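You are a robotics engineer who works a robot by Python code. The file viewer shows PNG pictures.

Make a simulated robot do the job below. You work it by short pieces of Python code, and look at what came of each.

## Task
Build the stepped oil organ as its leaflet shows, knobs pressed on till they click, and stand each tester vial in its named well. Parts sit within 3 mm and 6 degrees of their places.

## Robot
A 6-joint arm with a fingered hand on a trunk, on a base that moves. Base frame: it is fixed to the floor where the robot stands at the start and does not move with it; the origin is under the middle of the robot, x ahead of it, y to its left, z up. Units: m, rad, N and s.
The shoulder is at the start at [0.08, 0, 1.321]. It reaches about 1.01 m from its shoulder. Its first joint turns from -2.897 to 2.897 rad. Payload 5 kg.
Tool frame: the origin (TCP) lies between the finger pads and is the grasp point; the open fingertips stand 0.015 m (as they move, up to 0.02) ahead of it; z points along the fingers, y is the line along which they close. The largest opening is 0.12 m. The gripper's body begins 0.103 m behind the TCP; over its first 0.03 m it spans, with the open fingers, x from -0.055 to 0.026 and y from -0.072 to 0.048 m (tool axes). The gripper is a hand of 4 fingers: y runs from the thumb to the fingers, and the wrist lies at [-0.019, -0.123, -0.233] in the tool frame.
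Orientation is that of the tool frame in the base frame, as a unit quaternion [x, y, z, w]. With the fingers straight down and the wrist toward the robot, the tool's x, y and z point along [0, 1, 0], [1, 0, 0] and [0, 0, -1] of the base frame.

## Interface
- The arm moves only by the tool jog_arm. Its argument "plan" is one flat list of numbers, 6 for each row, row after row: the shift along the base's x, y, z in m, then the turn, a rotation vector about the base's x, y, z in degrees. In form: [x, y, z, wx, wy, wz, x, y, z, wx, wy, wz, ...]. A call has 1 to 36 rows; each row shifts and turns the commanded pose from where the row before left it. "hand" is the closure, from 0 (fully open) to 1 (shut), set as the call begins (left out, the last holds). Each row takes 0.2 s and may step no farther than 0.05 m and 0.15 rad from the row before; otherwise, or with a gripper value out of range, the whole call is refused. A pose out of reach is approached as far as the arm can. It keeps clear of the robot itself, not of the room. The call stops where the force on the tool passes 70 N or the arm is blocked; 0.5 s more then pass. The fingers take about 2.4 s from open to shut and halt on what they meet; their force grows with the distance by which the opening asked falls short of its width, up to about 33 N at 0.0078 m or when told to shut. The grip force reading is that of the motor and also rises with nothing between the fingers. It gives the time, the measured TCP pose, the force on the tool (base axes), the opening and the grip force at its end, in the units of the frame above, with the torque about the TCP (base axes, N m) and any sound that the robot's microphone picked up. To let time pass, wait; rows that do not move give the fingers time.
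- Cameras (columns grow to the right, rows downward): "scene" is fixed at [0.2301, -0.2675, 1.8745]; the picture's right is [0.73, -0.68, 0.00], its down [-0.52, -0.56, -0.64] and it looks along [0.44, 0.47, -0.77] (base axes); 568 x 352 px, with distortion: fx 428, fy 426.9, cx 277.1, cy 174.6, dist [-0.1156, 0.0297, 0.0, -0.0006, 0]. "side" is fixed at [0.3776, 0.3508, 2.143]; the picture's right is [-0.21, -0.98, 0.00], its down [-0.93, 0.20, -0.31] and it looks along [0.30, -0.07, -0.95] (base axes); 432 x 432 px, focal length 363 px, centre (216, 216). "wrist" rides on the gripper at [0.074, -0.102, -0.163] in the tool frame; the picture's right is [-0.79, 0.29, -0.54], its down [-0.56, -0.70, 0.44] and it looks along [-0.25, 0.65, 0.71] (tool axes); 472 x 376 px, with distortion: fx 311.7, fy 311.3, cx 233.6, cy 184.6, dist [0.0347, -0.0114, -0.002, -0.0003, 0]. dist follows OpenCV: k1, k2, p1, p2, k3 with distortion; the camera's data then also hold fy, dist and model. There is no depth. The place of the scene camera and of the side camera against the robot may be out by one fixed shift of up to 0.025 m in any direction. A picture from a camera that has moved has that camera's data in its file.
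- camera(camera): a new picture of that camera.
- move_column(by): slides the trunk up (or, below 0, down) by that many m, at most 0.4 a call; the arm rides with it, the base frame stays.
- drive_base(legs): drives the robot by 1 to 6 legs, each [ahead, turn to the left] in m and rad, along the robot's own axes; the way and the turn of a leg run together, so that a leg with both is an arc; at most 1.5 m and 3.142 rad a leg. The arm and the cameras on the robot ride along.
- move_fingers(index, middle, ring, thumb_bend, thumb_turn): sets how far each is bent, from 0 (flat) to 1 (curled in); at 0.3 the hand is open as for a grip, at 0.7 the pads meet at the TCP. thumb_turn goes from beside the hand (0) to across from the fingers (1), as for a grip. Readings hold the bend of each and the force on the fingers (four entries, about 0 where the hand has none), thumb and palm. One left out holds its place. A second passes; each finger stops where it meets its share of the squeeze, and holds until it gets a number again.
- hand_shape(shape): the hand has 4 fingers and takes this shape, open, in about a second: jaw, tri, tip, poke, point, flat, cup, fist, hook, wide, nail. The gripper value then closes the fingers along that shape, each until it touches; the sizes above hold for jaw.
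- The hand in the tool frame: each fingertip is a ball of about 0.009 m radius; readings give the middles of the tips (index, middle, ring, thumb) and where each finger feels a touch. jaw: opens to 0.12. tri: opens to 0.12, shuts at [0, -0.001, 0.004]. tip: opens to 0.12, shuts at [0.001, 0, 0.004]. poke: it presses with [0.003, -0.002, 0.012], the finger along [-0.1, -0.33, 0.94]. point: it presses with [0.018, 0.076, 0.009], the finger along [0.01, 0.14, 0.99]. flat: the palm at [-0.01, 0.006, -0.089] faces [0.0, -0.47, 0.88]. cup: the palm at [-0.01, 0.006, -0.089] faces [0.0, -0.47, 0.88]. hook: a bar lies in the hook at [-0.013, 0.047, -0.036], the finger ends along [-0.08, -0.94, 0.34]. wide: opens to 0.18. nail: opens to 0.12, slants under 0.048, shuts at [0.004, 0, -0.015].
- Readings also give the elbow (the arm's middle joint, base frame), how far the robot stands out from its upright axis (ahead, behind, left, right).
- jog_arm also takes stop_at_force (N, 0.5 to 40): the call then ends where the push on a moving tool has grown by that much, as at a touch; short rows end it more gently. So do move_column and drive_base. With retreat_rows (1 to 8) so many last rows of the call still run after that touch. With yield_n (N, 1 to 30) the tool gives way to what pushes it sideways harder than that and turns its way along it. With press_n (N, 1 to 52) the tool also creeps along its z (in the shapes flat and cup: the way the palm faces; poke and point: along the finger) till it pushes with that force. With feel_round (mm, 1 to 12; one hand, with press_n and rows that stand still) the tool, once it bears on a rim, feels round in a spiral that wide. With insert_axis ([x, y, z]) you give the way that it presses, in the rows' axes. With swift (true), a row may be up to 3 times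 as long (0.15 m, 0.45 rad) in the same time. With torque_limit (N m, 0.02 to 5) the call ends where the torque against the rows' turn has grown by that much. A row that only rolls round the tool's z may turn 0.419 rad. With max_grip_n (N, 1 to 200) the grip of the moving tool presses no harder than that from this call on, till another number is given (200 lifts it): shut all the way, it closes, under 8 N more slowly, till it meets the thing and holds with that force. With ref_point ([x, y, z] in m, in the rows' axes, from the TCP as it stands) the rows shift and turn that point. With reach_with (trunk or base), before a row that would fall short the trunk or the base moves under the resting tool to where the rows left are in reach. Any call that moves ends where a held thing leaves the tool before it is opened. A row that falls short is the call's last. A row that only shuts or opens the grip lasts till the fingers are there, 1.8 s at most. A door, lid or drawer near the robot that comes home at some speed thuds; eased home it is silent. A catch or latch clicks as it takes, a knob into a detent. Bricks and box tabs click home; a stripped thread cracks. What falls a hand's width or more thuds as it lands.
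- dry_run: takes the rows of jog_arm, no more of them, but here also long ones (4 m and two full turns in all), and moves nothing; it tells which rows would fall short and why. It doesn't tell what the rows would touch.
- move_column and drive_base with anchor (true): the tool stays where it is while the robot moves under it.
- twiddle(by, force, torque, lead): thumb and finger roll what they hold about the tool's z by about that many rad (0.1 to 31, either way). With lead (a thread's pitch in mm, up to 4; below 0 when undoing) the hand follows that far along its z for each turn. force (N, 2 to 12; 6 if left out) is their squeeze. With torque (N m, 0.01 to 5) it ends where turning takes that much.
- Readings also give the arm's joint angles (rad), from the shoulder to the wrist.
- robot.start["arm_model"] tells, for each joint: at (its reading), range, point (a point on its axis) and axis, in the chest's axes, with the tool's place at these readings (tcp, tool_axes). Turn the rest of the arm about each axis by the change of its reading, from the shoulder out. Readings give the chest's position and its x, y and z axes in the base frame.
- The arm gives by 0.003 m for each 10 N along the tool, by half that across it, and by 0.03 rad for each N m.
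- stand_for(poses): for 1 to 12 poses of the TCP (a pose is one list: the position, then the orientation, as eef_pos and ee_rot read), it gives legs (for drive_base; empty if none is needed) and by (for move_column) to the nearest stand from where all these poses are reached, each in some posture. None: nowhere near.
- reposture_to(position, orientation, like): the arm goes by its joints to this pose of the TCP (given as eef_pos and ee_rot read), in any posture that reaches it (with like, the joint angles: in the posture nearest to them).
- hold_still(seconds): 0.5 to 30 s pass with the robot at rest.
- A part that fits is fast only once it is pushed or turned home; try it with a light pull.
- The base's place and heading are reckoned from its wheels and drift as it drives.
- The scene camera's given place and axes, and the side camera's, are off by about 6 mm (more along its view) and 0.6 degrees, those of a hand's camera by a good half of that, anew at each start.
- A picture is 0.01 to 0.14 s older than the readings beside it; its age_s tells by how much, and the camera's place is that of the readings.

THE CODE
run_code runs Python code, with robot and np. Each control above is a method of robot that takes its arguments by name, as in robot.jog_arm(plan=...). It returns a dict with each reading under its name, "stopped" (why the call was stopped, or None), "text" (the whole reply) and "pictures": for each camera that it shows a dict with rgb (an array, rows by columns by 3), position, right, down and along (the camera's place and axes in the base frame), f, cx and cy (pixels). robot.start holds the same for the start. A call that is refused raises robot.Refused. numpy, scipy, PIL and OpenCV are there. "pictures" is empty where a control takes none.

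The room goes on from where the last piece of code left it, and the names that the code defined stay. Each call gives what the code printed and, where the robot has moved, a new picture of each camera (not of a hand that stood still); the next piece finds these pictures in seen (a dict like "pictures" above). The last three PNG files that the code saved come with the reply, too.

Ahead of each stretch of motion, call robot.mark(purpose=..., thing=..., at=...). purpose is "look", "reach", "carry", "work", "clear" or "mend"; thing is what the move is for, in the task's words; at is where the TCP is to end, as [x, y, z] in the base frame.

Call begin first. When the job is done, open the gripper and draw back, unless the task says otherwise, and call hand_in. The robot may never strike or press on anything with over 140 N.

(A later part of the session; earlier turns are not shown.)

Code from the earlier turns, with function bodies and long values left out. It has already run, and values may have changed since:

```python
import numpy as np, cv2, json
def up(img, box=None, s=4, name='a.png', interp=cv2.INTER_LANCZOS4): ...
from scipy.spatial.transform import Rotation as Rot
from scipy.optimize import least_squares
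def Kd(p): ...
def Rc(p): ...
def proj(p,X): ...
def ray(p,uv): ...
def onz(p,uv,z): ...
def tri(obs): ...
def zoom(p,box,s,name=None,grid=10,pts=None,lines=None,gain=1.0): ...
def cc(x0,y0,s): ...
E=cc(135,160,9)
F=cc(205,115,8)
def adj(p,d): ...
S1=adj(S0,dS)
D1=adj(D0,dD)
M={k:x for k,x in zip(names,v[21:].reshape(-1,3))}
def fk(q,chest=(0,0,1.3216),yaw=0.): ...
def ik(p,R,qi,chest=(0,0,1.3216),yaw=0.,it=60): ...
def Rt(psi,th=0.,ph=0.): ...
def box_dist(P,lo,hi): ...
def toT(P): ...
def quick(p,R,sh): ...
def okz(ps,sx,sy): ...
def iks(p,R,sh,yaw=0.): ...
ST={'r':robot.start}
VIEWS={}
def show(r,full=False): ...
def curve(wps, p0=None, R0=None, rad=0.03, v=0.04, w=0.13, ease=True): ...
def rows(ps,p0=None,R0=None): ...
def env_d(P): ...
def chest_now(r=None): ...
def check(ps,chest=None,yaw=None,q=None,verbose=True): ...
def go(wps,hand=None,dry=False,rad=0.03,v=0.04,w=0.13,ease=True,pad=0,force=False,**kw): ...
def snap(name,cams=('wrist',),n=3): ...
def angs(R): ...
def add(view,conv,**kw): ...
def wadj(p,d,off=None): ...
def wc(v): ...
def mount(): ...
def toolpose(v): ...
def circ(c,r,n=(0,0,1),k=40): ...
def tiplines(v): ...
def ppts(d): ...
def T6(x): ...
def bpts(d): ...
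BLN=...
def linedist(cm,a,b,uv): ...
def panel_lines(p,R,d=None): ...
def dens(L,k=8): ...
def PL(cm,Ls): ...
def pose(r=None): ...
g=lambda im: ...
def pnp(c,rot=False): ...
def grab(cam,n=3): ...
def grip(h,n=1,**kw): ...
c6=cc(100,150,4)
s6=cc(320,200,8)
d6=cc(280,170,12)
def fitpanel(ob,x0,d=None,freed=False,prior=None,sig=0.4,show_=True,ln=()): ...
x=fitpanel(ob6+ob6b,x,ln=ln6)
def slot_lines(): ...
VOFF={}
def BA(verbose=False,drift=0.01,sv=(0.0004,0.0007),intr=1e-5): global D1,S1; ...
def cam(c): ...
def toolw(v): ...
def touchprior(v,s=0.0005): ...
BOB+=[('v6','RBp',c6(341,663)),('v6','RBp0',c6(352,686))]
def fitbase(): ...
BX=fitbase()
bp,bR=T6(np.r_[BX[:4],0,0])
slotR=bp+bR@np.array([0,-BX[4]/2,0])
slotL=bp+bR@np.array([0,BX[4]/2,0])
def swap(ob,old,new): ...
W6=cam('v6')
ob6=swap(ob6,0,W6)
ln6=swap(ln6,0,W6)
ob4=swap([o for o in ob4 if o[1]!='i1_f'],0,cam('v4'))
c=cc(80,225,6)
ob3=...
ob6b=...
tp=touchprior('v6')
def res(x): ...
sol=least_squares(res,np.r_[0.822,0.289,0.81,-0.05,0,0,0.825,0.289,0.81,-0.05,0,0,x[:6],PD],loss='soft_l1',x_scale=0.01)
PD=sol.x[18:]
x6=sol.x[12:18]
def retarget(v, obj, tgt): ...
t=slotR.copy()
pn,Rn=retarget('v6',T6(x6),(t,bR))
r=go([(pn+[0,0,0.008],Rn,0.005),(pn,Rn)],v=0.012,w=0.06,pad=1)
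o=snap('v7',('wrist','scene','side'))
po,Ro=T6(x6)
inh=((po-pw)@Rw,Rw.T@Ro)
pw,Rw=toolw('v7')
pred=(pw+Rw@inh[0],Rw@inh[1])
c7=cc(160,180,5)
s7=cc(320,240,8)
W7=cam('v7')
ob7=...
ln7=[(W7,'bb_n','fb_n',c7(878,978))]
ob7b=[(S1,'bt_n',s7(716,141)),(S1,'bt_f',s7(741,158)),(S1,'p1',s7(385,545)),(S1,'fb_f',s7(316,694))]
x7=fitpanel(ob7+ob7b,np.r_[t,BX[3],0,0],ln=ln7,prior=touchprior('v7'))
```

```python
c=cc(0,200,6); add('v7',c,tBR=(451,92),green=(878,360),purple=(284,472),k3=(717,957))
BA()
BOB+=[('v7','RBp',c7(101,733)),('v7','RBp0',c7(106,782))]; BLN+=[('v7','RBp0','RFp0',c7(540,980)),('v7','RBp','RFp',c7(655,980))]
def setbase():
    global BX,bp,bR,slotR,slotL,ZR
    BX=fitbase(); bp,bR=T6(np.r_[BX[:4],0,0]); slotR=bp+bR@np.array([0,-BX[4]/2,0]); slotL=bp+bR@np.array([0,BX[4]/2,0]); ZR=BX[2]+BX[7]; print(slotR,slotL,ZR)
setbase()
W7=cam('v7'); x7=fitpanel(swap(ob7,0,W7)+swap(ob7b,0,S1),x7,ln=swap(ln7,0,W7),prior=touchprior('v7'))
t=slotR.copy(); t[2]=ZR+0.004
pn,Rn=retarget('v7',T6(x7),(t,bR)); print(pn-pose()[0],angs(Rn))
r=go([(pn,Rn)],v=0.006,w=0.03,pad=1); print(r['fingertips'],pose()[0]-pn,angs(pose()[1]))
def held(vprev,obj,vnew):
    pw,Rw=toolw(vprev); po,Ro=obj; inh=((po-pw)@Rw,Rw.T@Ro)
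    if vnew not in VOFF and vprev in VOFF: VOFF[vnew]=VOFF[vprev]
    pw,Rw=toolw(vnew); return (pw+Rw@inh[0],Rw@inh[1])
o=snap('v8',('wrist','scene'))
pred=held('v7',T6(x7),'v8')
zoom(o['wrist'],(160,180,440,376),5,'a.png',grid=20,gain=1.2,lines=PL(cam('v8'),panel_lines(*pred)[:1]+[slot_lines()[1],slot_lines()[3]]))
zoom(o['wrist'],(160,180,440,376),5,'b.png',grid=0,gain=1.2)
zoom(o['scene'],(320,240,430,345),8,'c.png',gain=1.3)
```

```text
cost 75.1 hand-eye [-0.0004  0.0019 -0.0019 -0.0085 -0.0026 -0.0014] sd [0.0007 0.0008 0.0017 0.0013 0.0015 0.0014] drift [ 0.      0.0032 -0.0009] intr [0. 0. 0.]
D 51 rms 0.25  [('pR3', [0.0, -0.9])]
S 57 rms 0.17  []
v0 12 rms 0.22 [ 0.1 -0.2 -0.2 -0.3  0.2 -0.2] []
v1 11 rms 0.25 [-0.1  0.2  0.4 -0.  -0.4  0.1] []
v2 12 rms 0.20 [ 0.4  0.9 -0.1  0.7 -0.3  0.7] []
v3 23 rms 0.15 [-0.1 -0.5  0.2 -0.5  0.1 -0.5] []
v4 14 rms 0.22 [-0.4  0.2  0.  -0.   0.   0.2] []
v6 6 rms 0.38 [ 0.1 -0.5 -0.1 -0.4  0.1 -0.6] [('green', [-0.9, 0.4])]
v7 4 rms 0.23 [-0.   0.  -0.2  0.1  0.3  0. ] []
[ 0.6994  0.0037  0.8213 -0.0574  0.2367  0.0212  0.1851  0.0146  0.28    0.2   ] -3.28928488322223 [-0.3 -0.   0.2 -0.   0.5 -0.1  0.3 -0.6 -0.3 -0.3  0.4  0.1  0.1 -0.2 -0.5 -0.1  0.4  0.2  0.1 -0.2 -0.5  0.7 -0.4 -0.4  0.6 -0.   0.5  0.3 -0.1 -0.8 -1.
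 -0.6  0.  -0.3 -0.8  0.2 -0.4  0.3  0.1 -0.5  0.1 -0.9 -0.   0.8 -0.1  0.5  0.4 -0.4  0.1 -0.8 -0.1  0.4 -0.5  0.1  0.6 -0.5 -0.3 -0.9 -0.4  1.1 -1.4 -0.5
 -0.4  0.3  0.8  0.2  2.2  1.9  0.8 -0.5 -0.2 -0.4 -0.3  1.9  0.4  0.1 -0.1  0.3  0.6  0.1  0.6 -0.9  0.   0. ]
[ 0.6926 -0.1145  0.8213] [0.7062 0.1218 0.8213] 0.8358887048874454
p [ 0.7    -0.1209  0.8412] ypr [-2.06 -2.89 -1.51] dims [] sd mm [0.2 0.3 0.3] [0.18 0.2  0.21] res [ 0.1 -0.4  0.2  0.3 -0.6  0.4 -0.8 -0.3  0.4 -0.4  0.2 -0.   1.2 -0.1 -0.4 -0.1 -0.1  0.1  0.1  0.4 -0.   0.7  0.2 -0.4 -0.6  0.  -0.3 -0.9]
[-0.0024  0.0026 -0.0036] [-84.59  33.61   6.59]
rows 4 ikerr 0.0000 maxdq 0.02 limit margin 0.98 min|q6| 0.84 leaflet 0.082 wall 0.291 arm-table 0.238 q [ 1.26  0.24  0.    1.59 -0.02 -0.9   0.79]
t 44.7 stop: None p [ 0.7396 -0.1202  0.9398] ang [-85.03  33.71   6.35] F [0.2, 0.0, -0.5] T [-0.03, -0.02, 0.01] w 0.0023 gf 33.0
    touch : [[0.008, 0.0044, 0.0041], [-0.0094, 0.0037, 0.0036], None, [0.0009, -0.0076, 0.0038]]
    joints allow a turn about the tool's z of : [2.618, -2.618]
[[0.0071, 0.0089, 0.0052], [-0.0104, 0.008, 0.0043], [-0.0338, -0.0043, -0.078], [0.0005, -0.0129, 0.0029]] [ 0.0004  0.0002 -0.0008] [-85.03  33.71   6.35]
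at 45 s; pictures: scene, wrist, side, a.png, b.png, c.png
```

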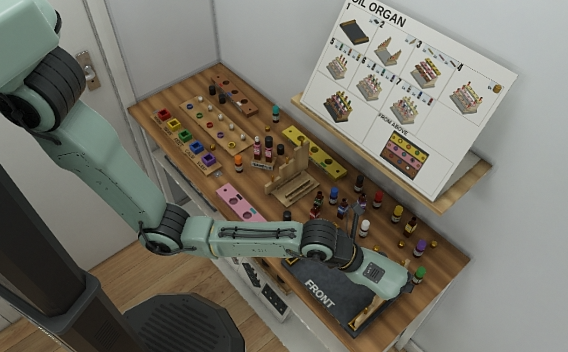

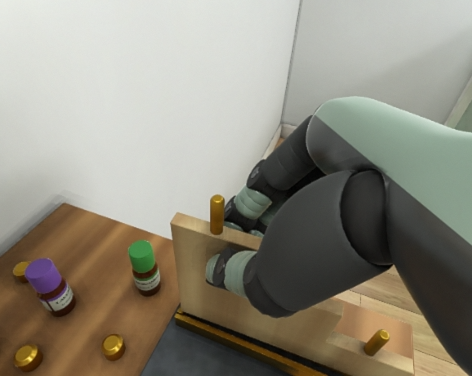

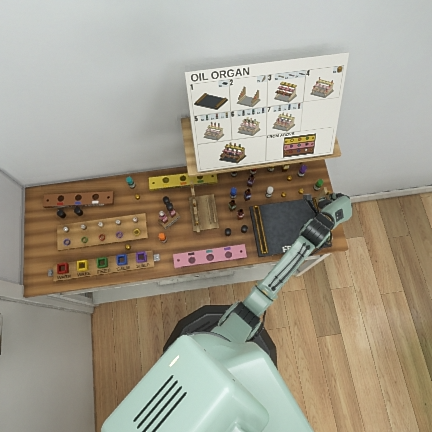

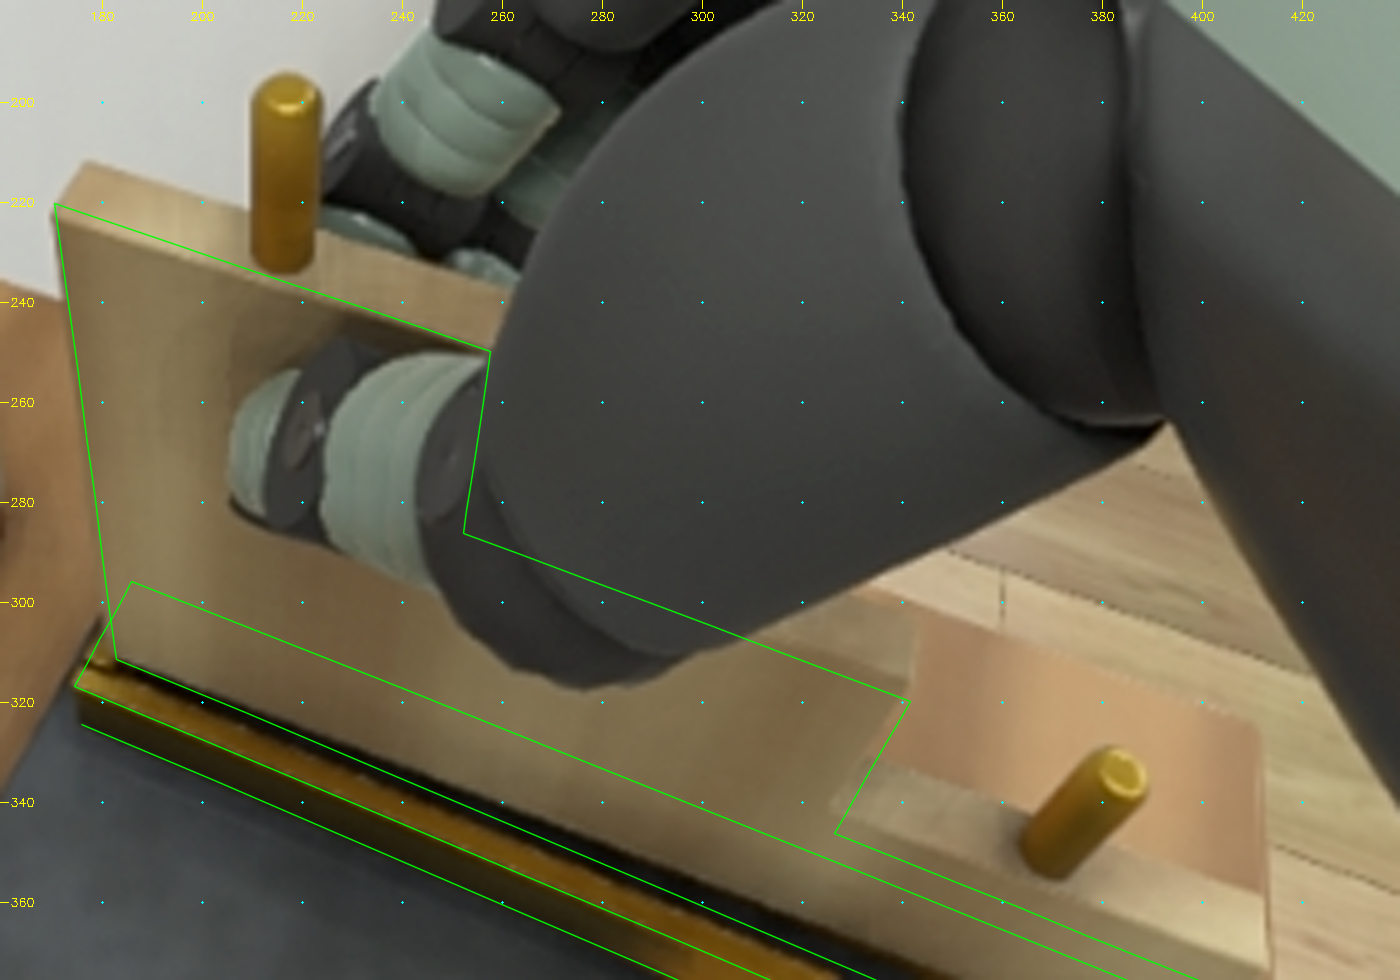

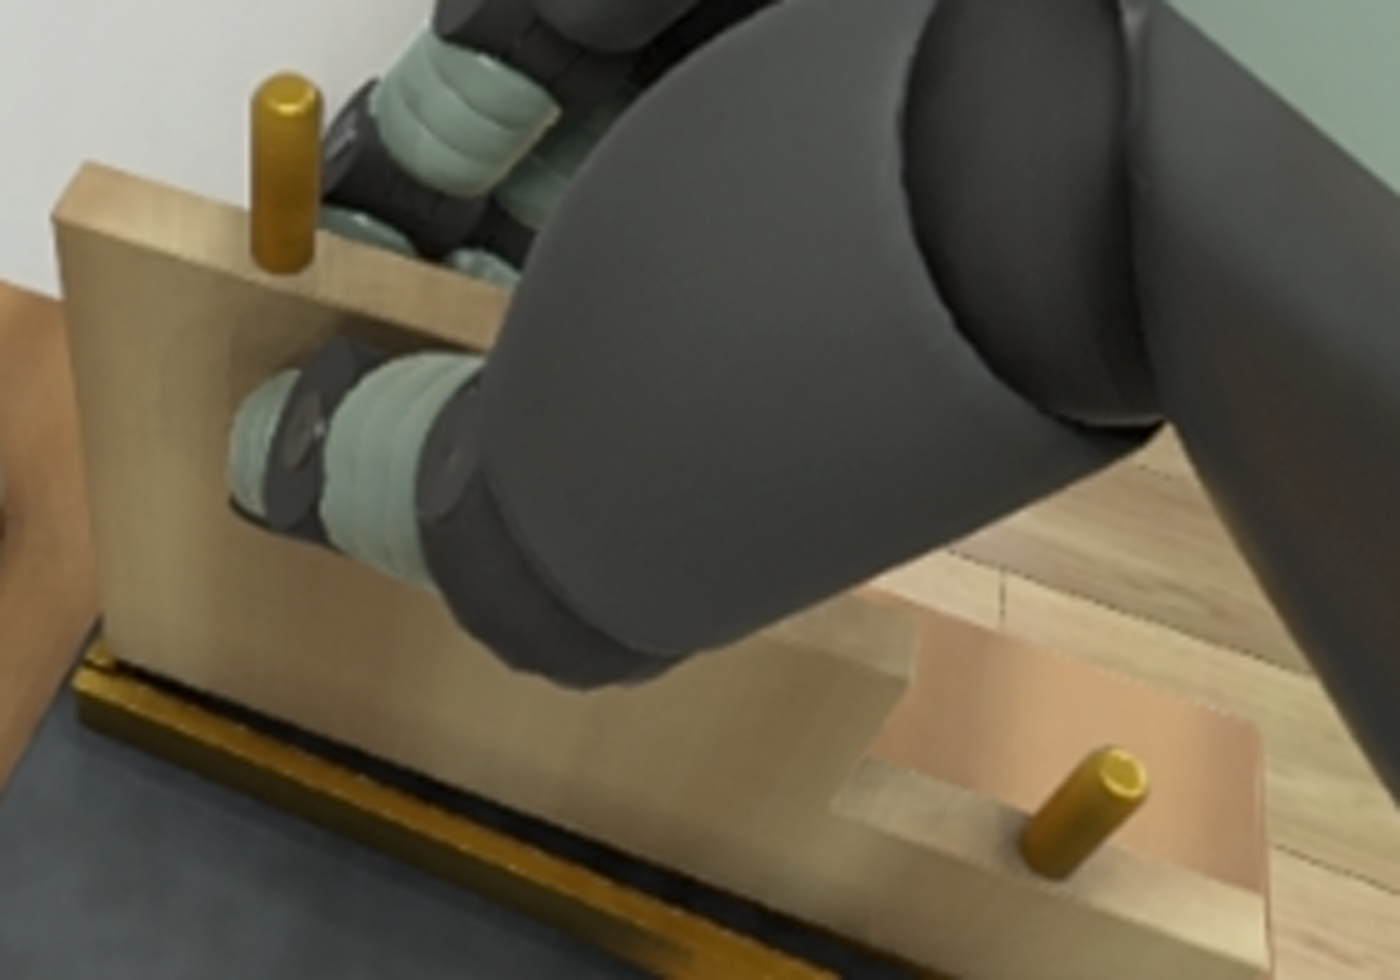

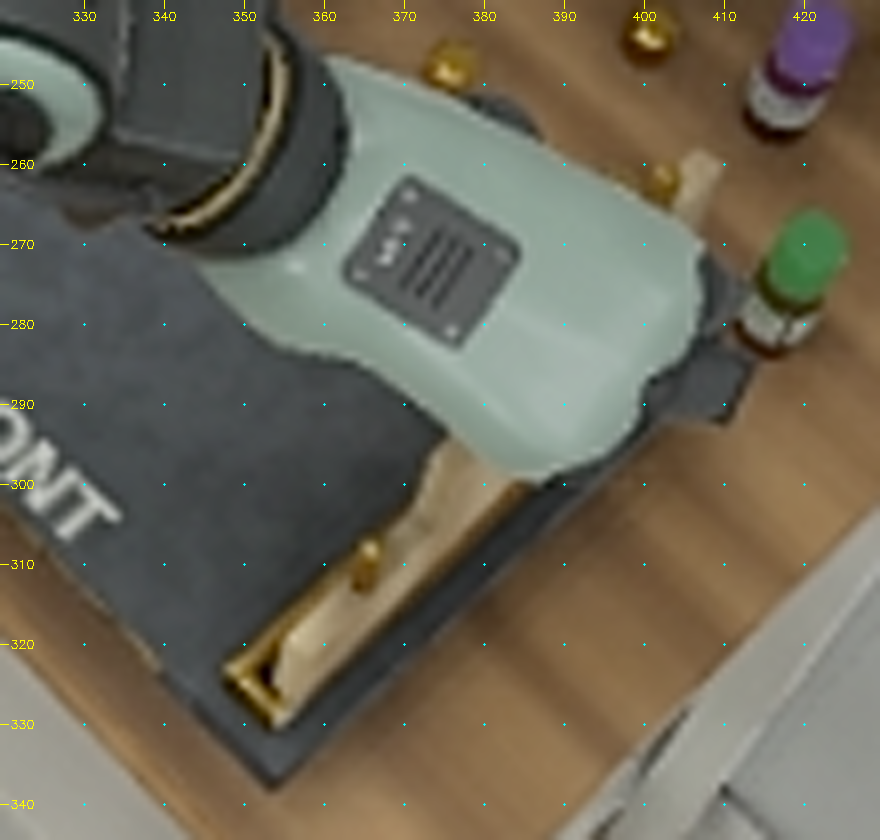

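```python
W8=cam('v8')
ob8=[(W8,k,c7(*xy)) for k,xy in dict(bt_n=(53,215),bt_f=(87,161),p3=(289,92),bb_n=(106,650),t2_n=(908,685),t2_f=(921,620),i1_n=(830,803),p1=(1123,771),t1_f=(1265,897),t1_n=(1270,962)).items()]
ln8=[(W8,'bb_n','fb_n',c7(955,978))]
ob8b=[(S1,'bt_n',s7(698,150)),(S1,'bt_f',s7(722,165)),(S1,'p1',s7(371,548)),(S1,'fb_f',s7(291,706))]
x8=fitpanel(ob8+ob8b,np.r_[t,BX[3],0,0],ln=ln8,prior=touchprior('v8'))
p_,R_=T6(x8)
for e in (1,-1): print((p_+R_@np.array([e*0.087,0,0])-slotR)@bR-[e*0.087,0,BX[7]])
x8b=fitpanel(ob8,x8,ln=ln8,prior=touchprior('v8'))
p_,R_=T6(x8b)
for e in (1,-1): print((p_+R_@np.array([e*0.087,0,0])-slotR)@bR-[e*0.087,0,BX[7]])
```

```text
p [ 0.6946 -0.1174  0.839 ] ypr [-1.07 -1.5  -1.08] dims [] sd mm [0.2 0.3 0.3] [0.14 0.15 0.21] res [ 0.1 -0.6  0.  -0.  -0.1  0.5  0.3  0.2  1.4 -0.6 -0.2 -0.7  0.6  0.5 -0.2  0.2 -0.3 -0.1 -0.2  0.9 -0.  -0.3  0.   0.2  0.3 -0.1  0.5 -0.5  0.6 -1.7]
[0.0021 0.0005 0.0054]
[ 0.0023 -0.0062  0.0008]
p [ 0.6947 -0.1174  0.8391] ypr [-1.05 -1.52 -1.08] dims [] sd mm [0.2 0.3 0.3] [0.15 0.16 0.22] res [ 0.1 -0.7 -0.  -0.1 -0.1  0.5  0.2  0.2  1.4 -0.6 -0.2 -0.7  0.6  0.5 -0.2  0.2 -0.3 -0.1 -0.2  0.9  0.6 -1.7]
[0.0021 0.0006 0.0055]
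[ 0.0023 -0.0062  0.0009]
at 45 s; pictures: none, as the robot has not moved
```

```python
def tilted(slot,pitch,zb,dx=0.):
    Rp=bR@Rot.from_euler('y',pitch,degrees=True).as_matrix()
    corner=slot+bR@np.array([0.087+dx,0,0]); corner[2]=ZR+zb
    return corner-Rp@np.array([0.087,0,0]),Rp
p1,R1=retarget('v8',T6(x8),tilted(slotR,1.5,0.003,-0.0005))
p2,R2=retarget('v8',T6(x8),tilted(slotR,3,-0.003,-0.0005))
print(p1-pose()[0],p2-pose()[0])
r=go([(p1,R1,0.001),(p2,R2)],v=0.005,w=0.04,ease=False,stop_at_force=5); print(r['fingertips'],pose()[0]-p2,angs(pose()[1]),angs(R2))
o=snap('v9',('wrist','scene'))
pred=held('v8',T6(x8),'v9')
zoom(o['wrist'],(160,180,440,376),5,'a.png',grid=20,gain=1.2,lines=PL(cam('v9'),panel_lines(*pred)[:1]+[slot_lines()[1],slot_lines()[3]]))
zoom(o['wrist'],(160,180,440,376),5,'b.png',grid=0,gain=1.2)
zoom(o['scene'],(320,240,430,345),8,'c.png',gain=1.3)
```

```text
[ 0.0025 -0.0009 -0.0004] [ 0.0051 -0.0011 -0.0054]
rows 3 ikerr 0.0000 maxdq 0.05 limit margin 0.98 min|q6| 0.94 leaflet 0.060 wall 0.267 arm-table 0.237 q [ 1.22  0.28  0.    1.56 -0.13 -0.98  0.87]
t 45.8 stop: None p [ 0.7436 -0.1198  0.9365] ang [-88.02  29.57   4.86] F [-0.1, 0.8, 3.3] T [-0.02, -0.03, -0.05] w 0.0021 gf 33.1
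    touch : [[0.0069, 0.0034, 0.0041], [-0.0091, 0.003, 0.0035], None, [-0.0003, -0.0062, 0.0041]]
    joints allow a turn about the tool's z of : [2.443, -2.618]
[[0.0071, 0.0089, 0.0052], [-0.009, 0.0087, 0.004], [-0.0338, -0.0043, -0.078], [-0.0002, -0.0133, 0.0022]] [-0.0011  0.0016  0.0022] [-88.02  29.57   4.86] [-88.19  29.33   4.58]
at 46 s; pictures: scene, wrist, side, a.png, b.png, c.png
```

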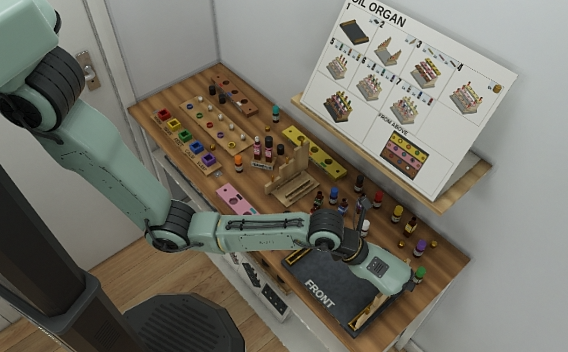

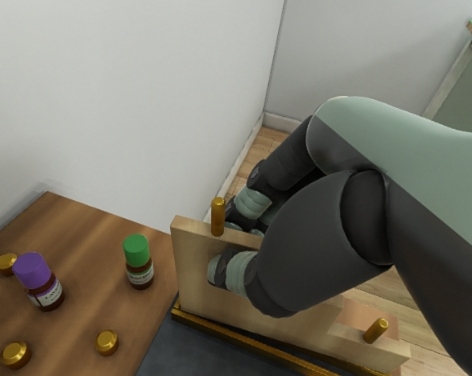

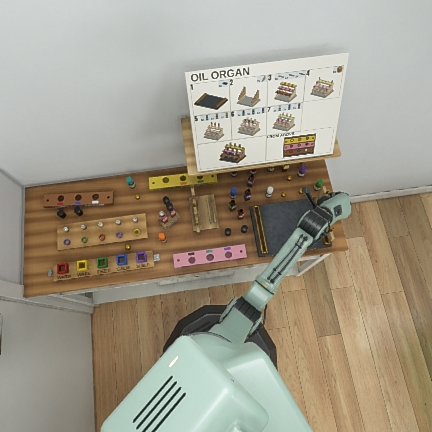

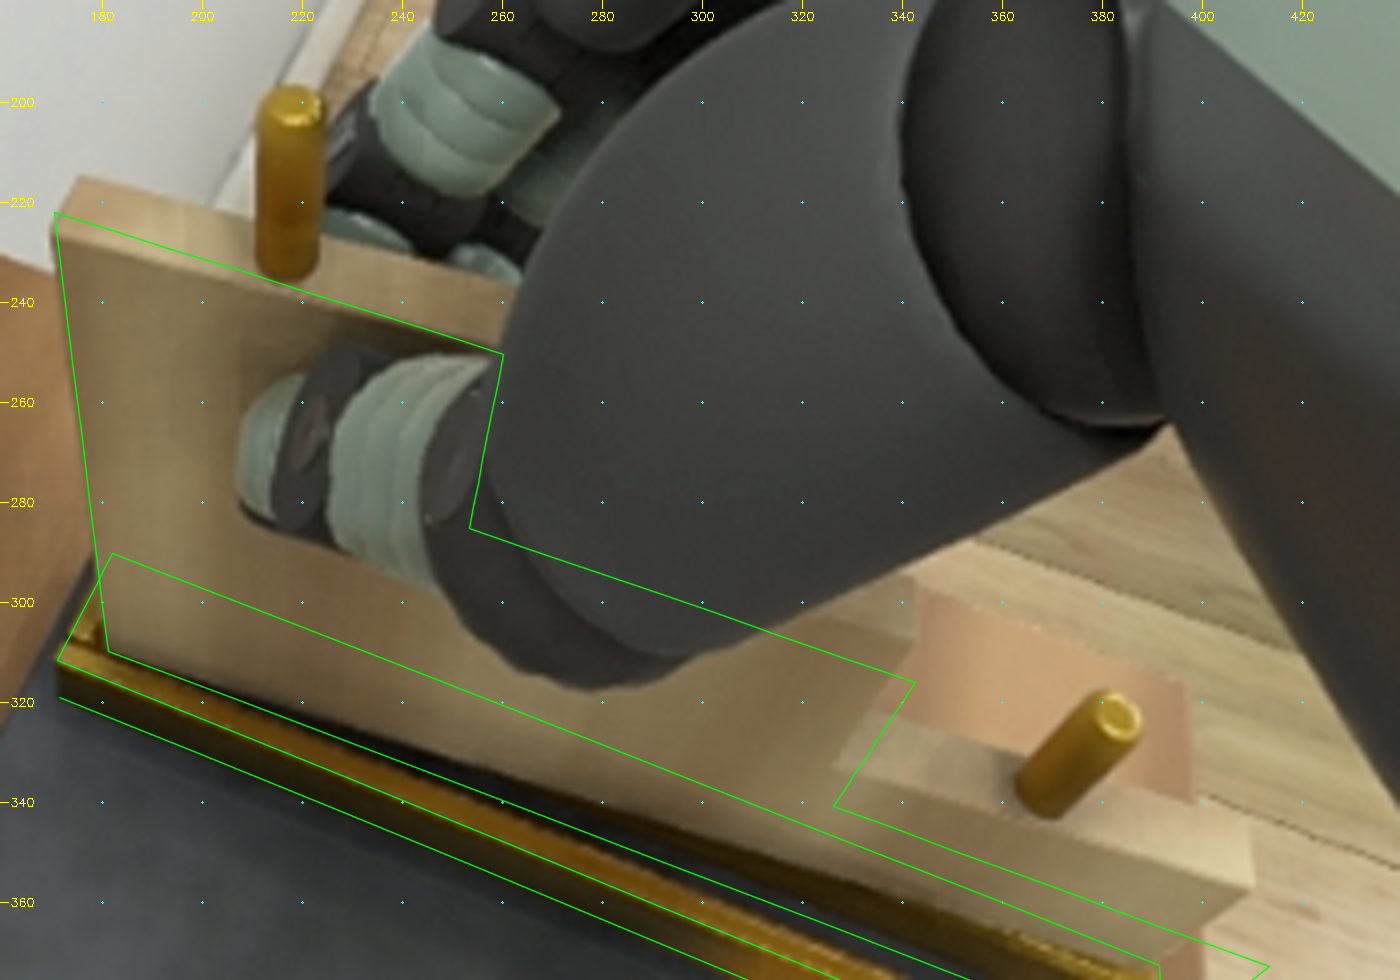

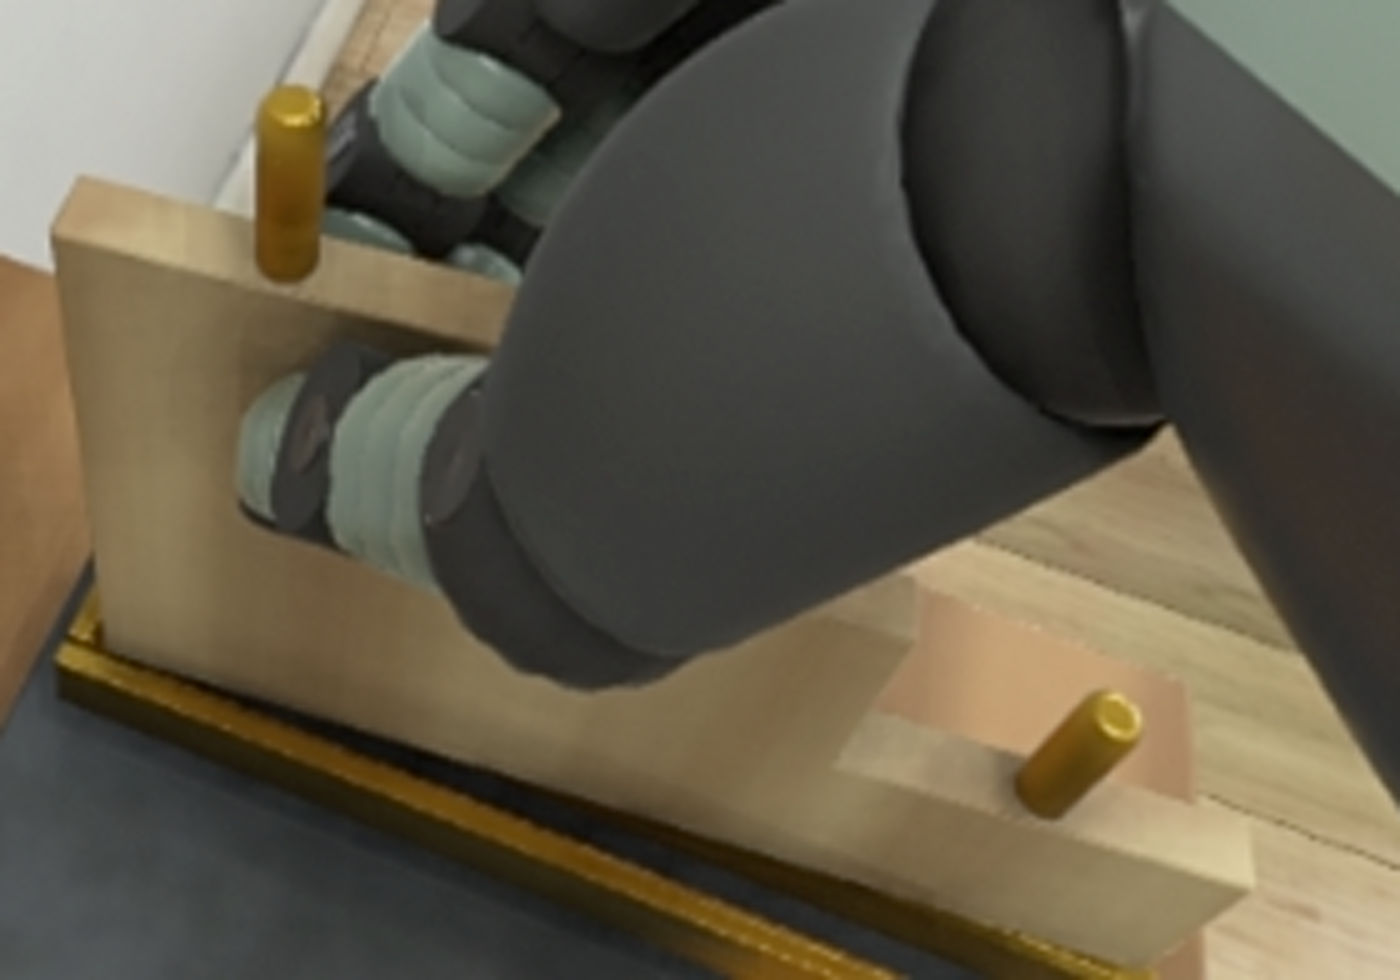

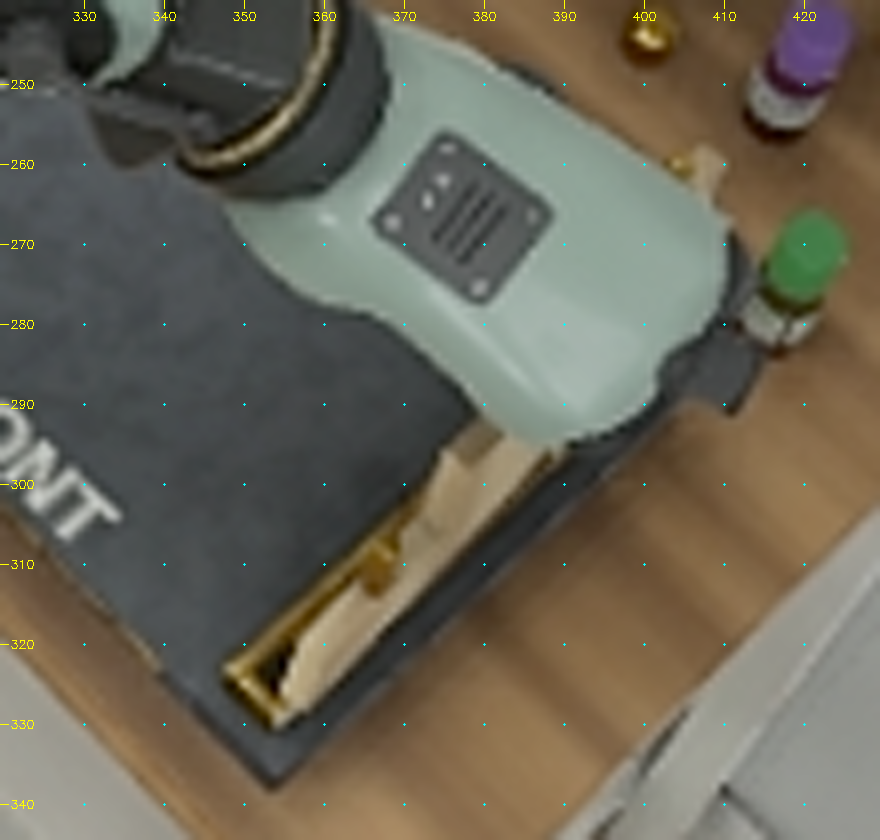

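```python
def ends(x,slot):
    p_,R_=T6(x)
    for e in (1,-1): print('back' if e>0 else 'front',np.round(((p_+R_@np.array([e*0.087,0,0])-slot)@bR-[e*0.087,0,BX[7]])*1000,1))
W9=cam('v9')
ob9=[(W9,k,c7(*xy)) for k,xy in dict(bt_n=(51,232),bt_f=(79,176),p3=(294,106),t2_n=(915,640),t2_f=(916,580),i1_n=(835,765),p1=(1117,716),t1_f=(1250,820),t1_n=(1254,887),fb_n=(1152,968)).items()]
ln9=[(W9,'bb_n','fb_n',c7(400,738)),(W9,'bb_n','fb_n',c7(900,897)),(W9,'bb_n','bt_n',c7(100,600))]
ob9b=[(S1,'bt_n',s7(700,143)),(S1,'bt_f',s7(726,160)),(S1,'p1',s7(380,556)),(S1,'fb_f',s7(302,712))]
x9=fitpanel(ob9+ob9b,x8,ln=ln9,prior=touchprior('v9')); ends(x9,slotR)
for v_,x_ in (('v6',x6),('v7',x7),('v8',x8),('v9',x9)):
    pw,Rw=toolw(v_); po,Ro=T6(x_); print(v_,(po-pw)@Rw,np.degrees(Rot.from_matrix(Rw.T@Ro@Rt(-90,35)).as_rotvec()))
```

```text
p [ 0.6917 -0.1192  0.8383] ypr [ 0.54  2.44 -1.23] dims [] sd mm [0.3 0.3 0.4] [0.17 0.21 0.26] res [-0.  -0.3  0.2  0.1 -0.8  0.2  0.5  0.5  0.5 -0.4  0.2 -0.7 -0.3 -0.4 -0.6  0.2  0.4  0.1 -1.8  0.5 -0.   0.4 -0.2  0.6  0.9 -1.1  0.  -0.  -0.4  0.3 -0.2
 -1.5]
back [-0.9  1.  -1.3]
front [ -0.4 -10.6   6.1]
v6 [-0.0991 -0.0212  0.0513] [ 2.4148 -1.9295  8.9487]
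v7 [-0.0937 -0.0168  0.0568] [1.6779 0.9916 7.2474]
v8 [-0.0928 -0.0131  0.0579] [1.9671 2.5024 4.4909]
v9 [-0.0934 -0.0073  0.0593] [3.078  2.9656 0.6866]
at 46 s; pictures: none, as the robot has not moved
```

```python
def tilted(slot,pitch,zb,dx=0.,yaw=0.):
    Rp=bR@Rot.from_euler('ZY',[yaw,pitch],degrees=True).as_matrix()
    corner=slot+bR@np.array([0.087+dx,0,0]); corner[2]=ZR+zb
    return corner-Rp@np.array([0.087,0,0]),Rp
p1,R1=retarget('v9',T6(x9),tilted(slotR,2.4,-0.001,-0.0003,-0.5))
p2,R2=retarget('v9',T6(x9),tilted(slotR,1.0,-0.005,-0.0003,-0.5))
p3,R3=retarget('v9',T6(x9),tilted(slotR,0,-0.008,0,-0.3))
off=np.array([0,0,0.0012])
print(p1-pose()[0],p2-pose()[0],p3-pose()[0])
r=go([(p1+off,R1,0.001),(p2+off,R2,0.001),(p3+off,R3)],v=0.004,w=0.04,ease=False,stop_at_force=5); print(r['fingertips'],pose()[0]-p3,angs(pose()[1]),angs(R3))
o=snap('v10',('wrist','scene'))
pred=held('v9',T6(x9),'v10')
zoom(o['wrist'],(160,180,440,376),5,'b.png',grid=0,gain=1.2)
zoom(o['scene'],(320,240,430,345),8,'c.png',gain=1.3)
```

```text
[ 0.0004 -0.0006  0.0002] [-0.0021 -0.0004 -0.0047] [-0.0035 -0.0004 -0.0084]
rows 5 ikerr 0.0000 maxdq 0.05 limit margin 0.99 min|q6| 0.96 leaflet 0.053 wall 0.261 arm-table 0.235 q [ 1.21  0.26  0.    1.56 -0.17 -0.96  0.98]
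t 47.3 stop: stopped in row 5: the force on the tool changed by as much as was asked; the commanded pose now lies on the row's line, as far along as the tool got p [ 0.7435 -0.1209  0.9384] ang [-92.84  30.51   3.4 ] F [1.6, 0.6, 1.8] T [-0.02, -0.07, 0.0] w 0.0018 gf 32.5
    touch : [[0.0111, 0.0022, 0.003], [-0.0112, 0.0046, 0.0053], None, [-0.0019, -0.0058, 0.0031]]
    joints allow a turn about the tool's z of : [2.443, -2.793]
    stopped in row 5 : the force on the tool changed by as much as was asked; the commanded pose now lies on the row's line, as far along as the tool got
[[0.0123, 0.0081, 0.0042], [-0.0105, 0.0114, 0.0049], [-0.0338, -0.0043, -0.078], [-0.003, -0.013, 0.0028]] [ 0.0035 -0.0007  0.0103] [-92.84  30.51   3.4 ] [-92.87  32.03   3.48]
at 47 s; pictures: scene, wrist, side, b.png, c.png
```

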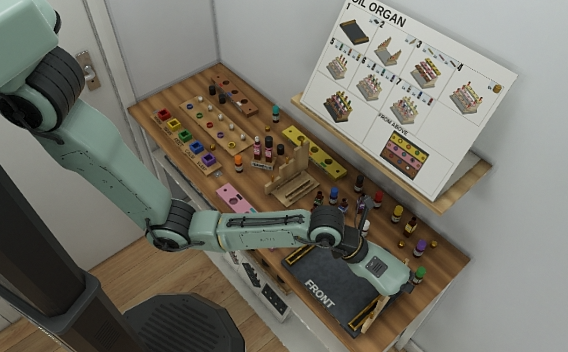

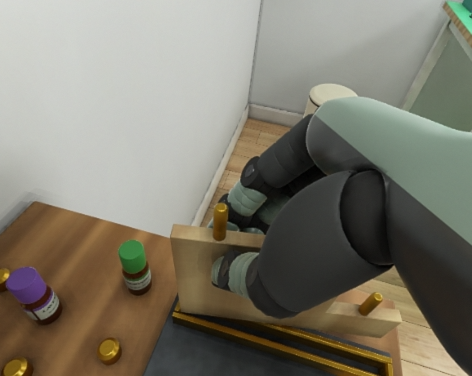

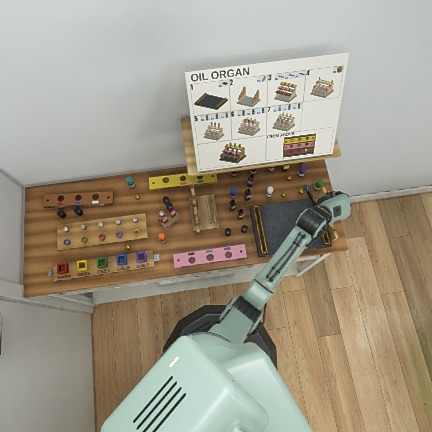

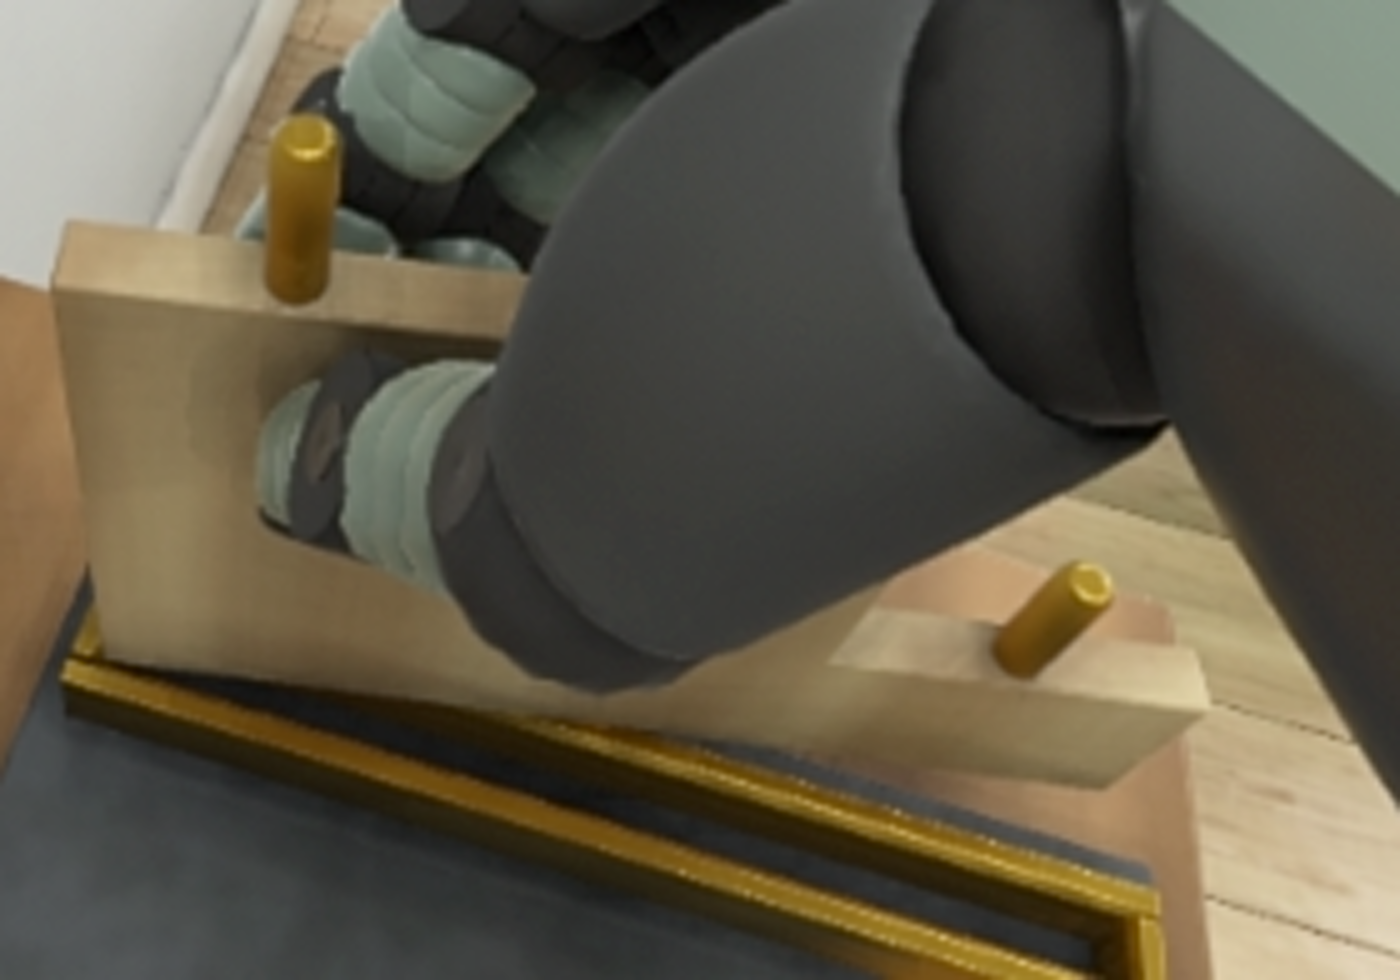

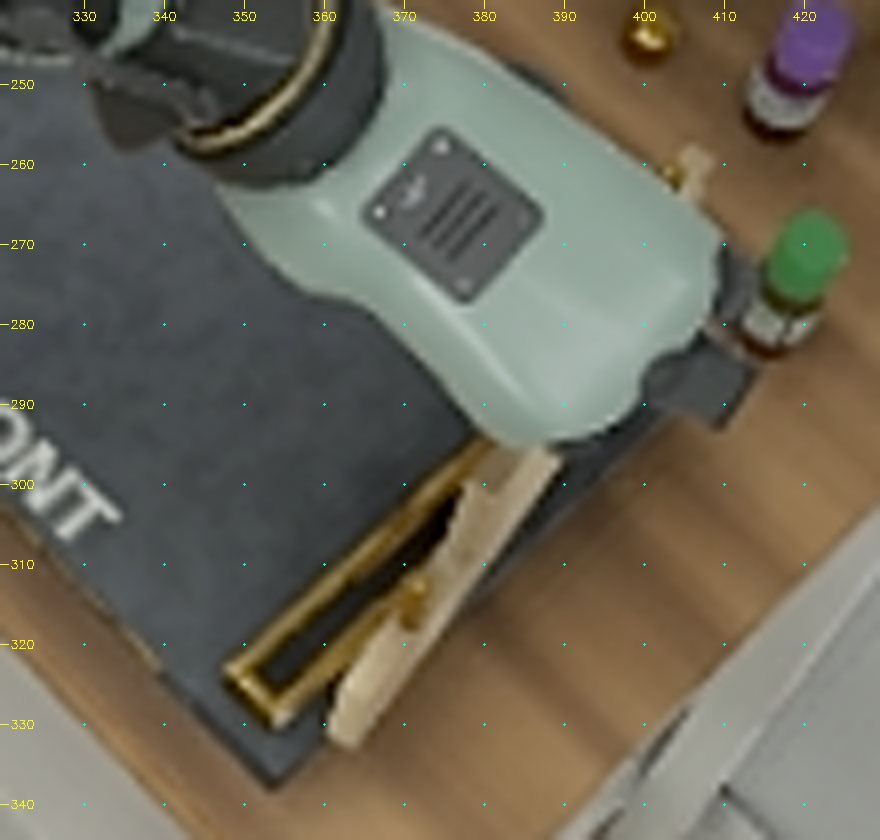

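```python
robot.mark(purpose='mend',thing='first stepped side, swung in the grip',at=[0.7435,-0.121,0.946])
p,R=pose()
r=go([(p+[0,0,0.007],R)],v=0.005,ease=False,pad=5,hand=1.0,max_grip_n=12); print(r['fingertips'],r['finger forces'],r['bend'])
o=snap('v11',('wrist','scene'))
zoom(o['wrist'],(160,180,440,376),5,'b.png',grid=0,gain=1.2)
zoom(o['scene'],(320,240,430,345),8,'c.png',gain=1.3)
```

```text
rows 2 ikerr 0.0000 maxdq 0.01 limit margin 0.98 min|q6| 1.01 leaflet 0.056 wall 0.263 arm-table 0.239 q [ 1.2   0.28  0.    1.57 -0.19 -1.02  0.98]
t 48.8 stop: None p [ 0.7428 -0.1209  0.9428] ang [-92.89  30.52   3.31] F [0.3, -0.4, -1.2] T [0.01, -0.03, 0.02] w 0.0039 gf 12.4
    mean force : [0.0, -0.17, -0.92]
    touch : [[0.0126, 0.003, 0.0037], [-0.0118, 0.0037, 0.0052], None, [-0.0025, -0.0055, 0.0034]]
    joints allow a turn about the tool's z of : [2.443, -2.793]
[[0.012, 0.0104, 0.0045], [-0.0109, 0.0114, 0.0041], [-0.0338, -0.0043, -0.078], [-0.0014, -0.0142, 0.0031]] [4.7, 6.6, 0.0, 0.0, 11.1, 0.0] [0.69, 0.68, 1.0, 0.67, 1.0]
at 49 s; pictures: scene, wrist, side, b.png, c.png
```

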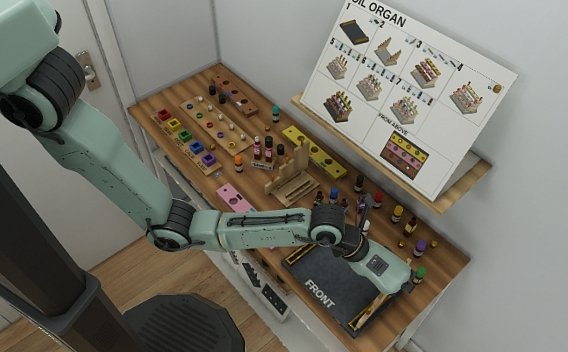

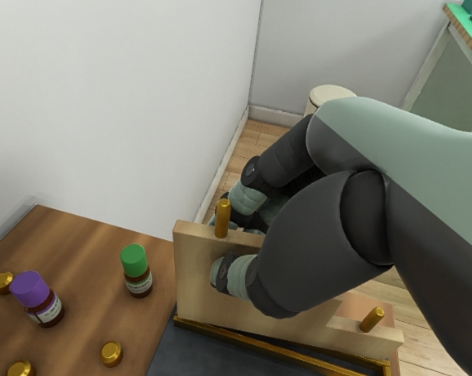

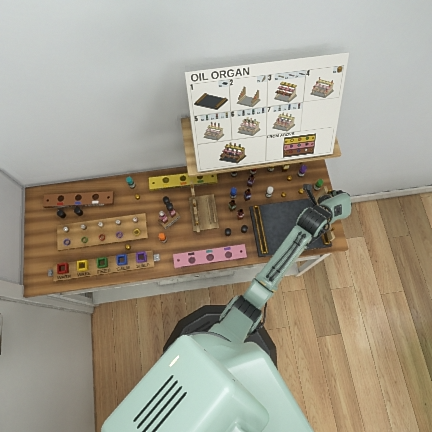

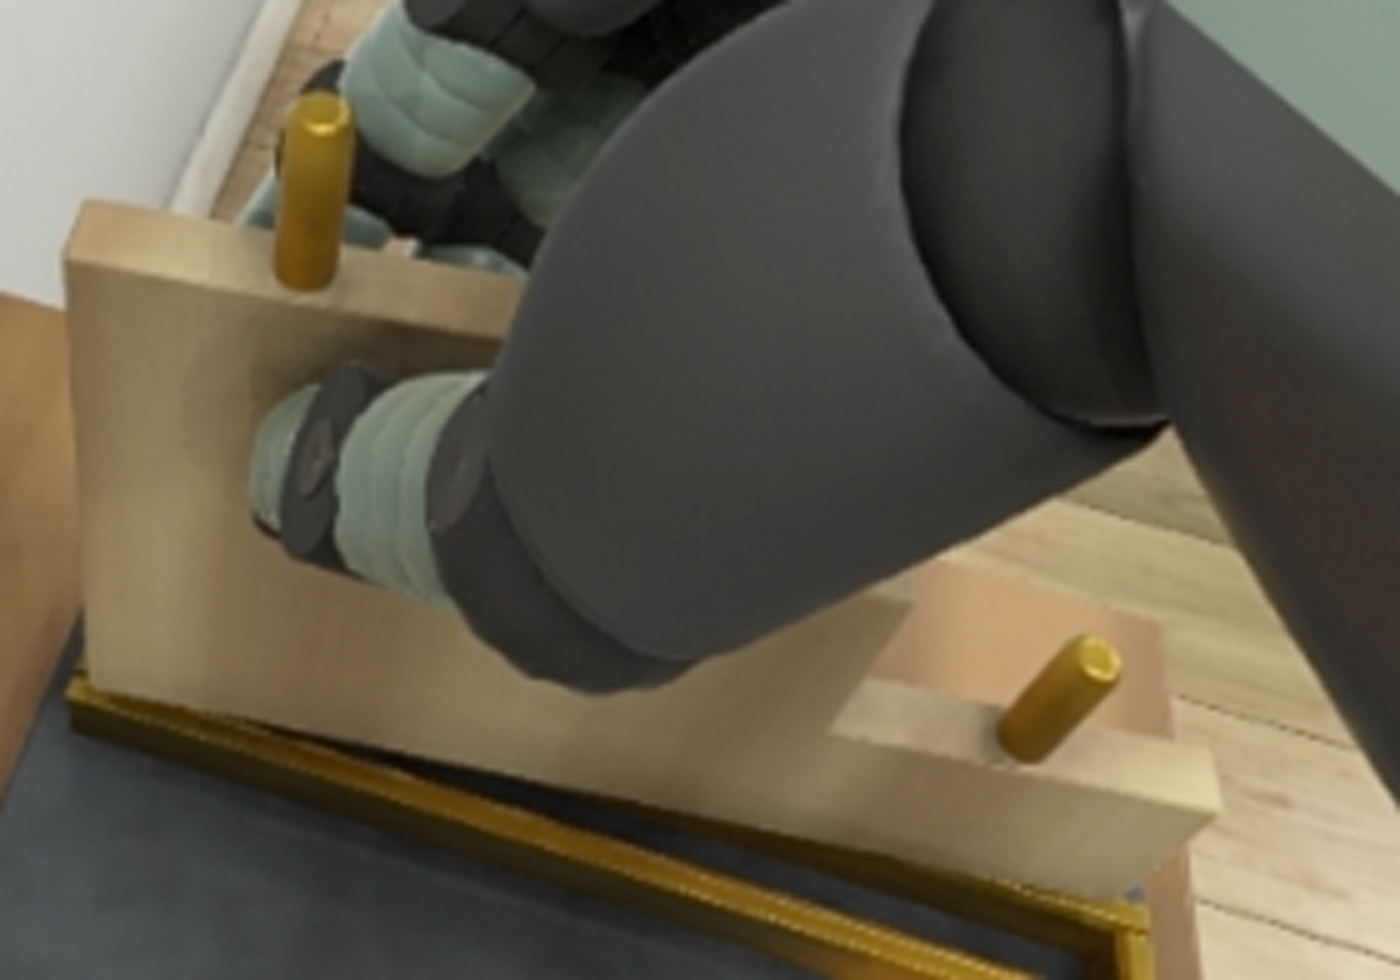

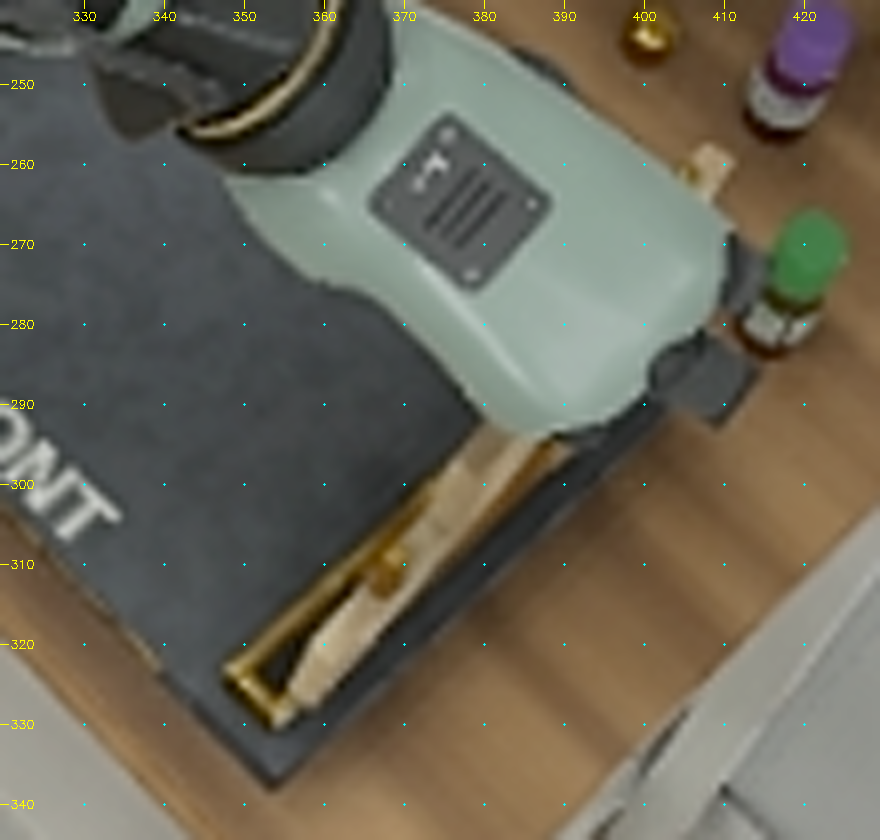

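```python
def track(a,b,pts,win=15):
    ga=cv2.cvtColor(a,cv2.COLOR_RGB2GRAY); gb=cv2.cvtColor(b,cv2.COLOR_RGB2GRAY)
    gb=np.clip(gb*(ga.mean()/gb.mean()),0,255).astype(np.uint8)
    p=np.array(pts,np.float32).reshape(-1,1,2)
    q,st,err=cv2.calcOpticalFlowPyrLK(ga,gb,p,None,winSize=(win,win),maxLevel=2)
    return q.reshape(-1,2)
pts=np.array([c7(64,258),c7(321,113),c7(1097,658),c7(1222,812)])
prev=VIEWS['v11']['wrist']['rgb']
for i in range(2):
    r=robot.hold_still(seconds=1.0); ST['r']=r; w=grab('wrist',2)
    q=track(prev,w['rgb'],pts); print(r['time_s'],r['fingertips'],r['finger forces'],np.round(q-pts,1).tolist()); pts=q; prev=w['rgb']
o=snap('v12',('wrist','scene'))
zoom(o['wrist'],(160,180,440,376),5,'b.png',grid=0,gain=1.2)
zoom(o['scene'],(320,240,430,345),8,'c.png',gain=1.3)
```

```text
49.8 [[0.012, 0.0104, 0.0045], [-0.0109, 0.0114, 0.0041], [-0.0338, -0.0043, -0.078], [-0.0006, -0.0139, 0.0022]] [5.4, 5.9, 0.1, 0.1, 11.1, 0.1] [[-0.2, -1.9], [-0.0, -1.4], [0.6, 4.6], [1.5, 5.8]]
50.8 [[0.012, 0.0104, 0.0045], [-0.0108, 0.0105, 0.0053], [-0.0338, -0.0043, -0.078], [0.0, -0.014, 0.0028]] [5.7, 5.3, 0.0, 0.0, 11.0, 0.0] [[-0.10000000149011612, -2.200000047683716], [0.10000000149011612, -1.5], [0.6000000238418579, 6.5], [1.7000000476837158, 8.899999618530273]]
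at 51 s; pictures: scene, wrist, side, b.png, c.png
```

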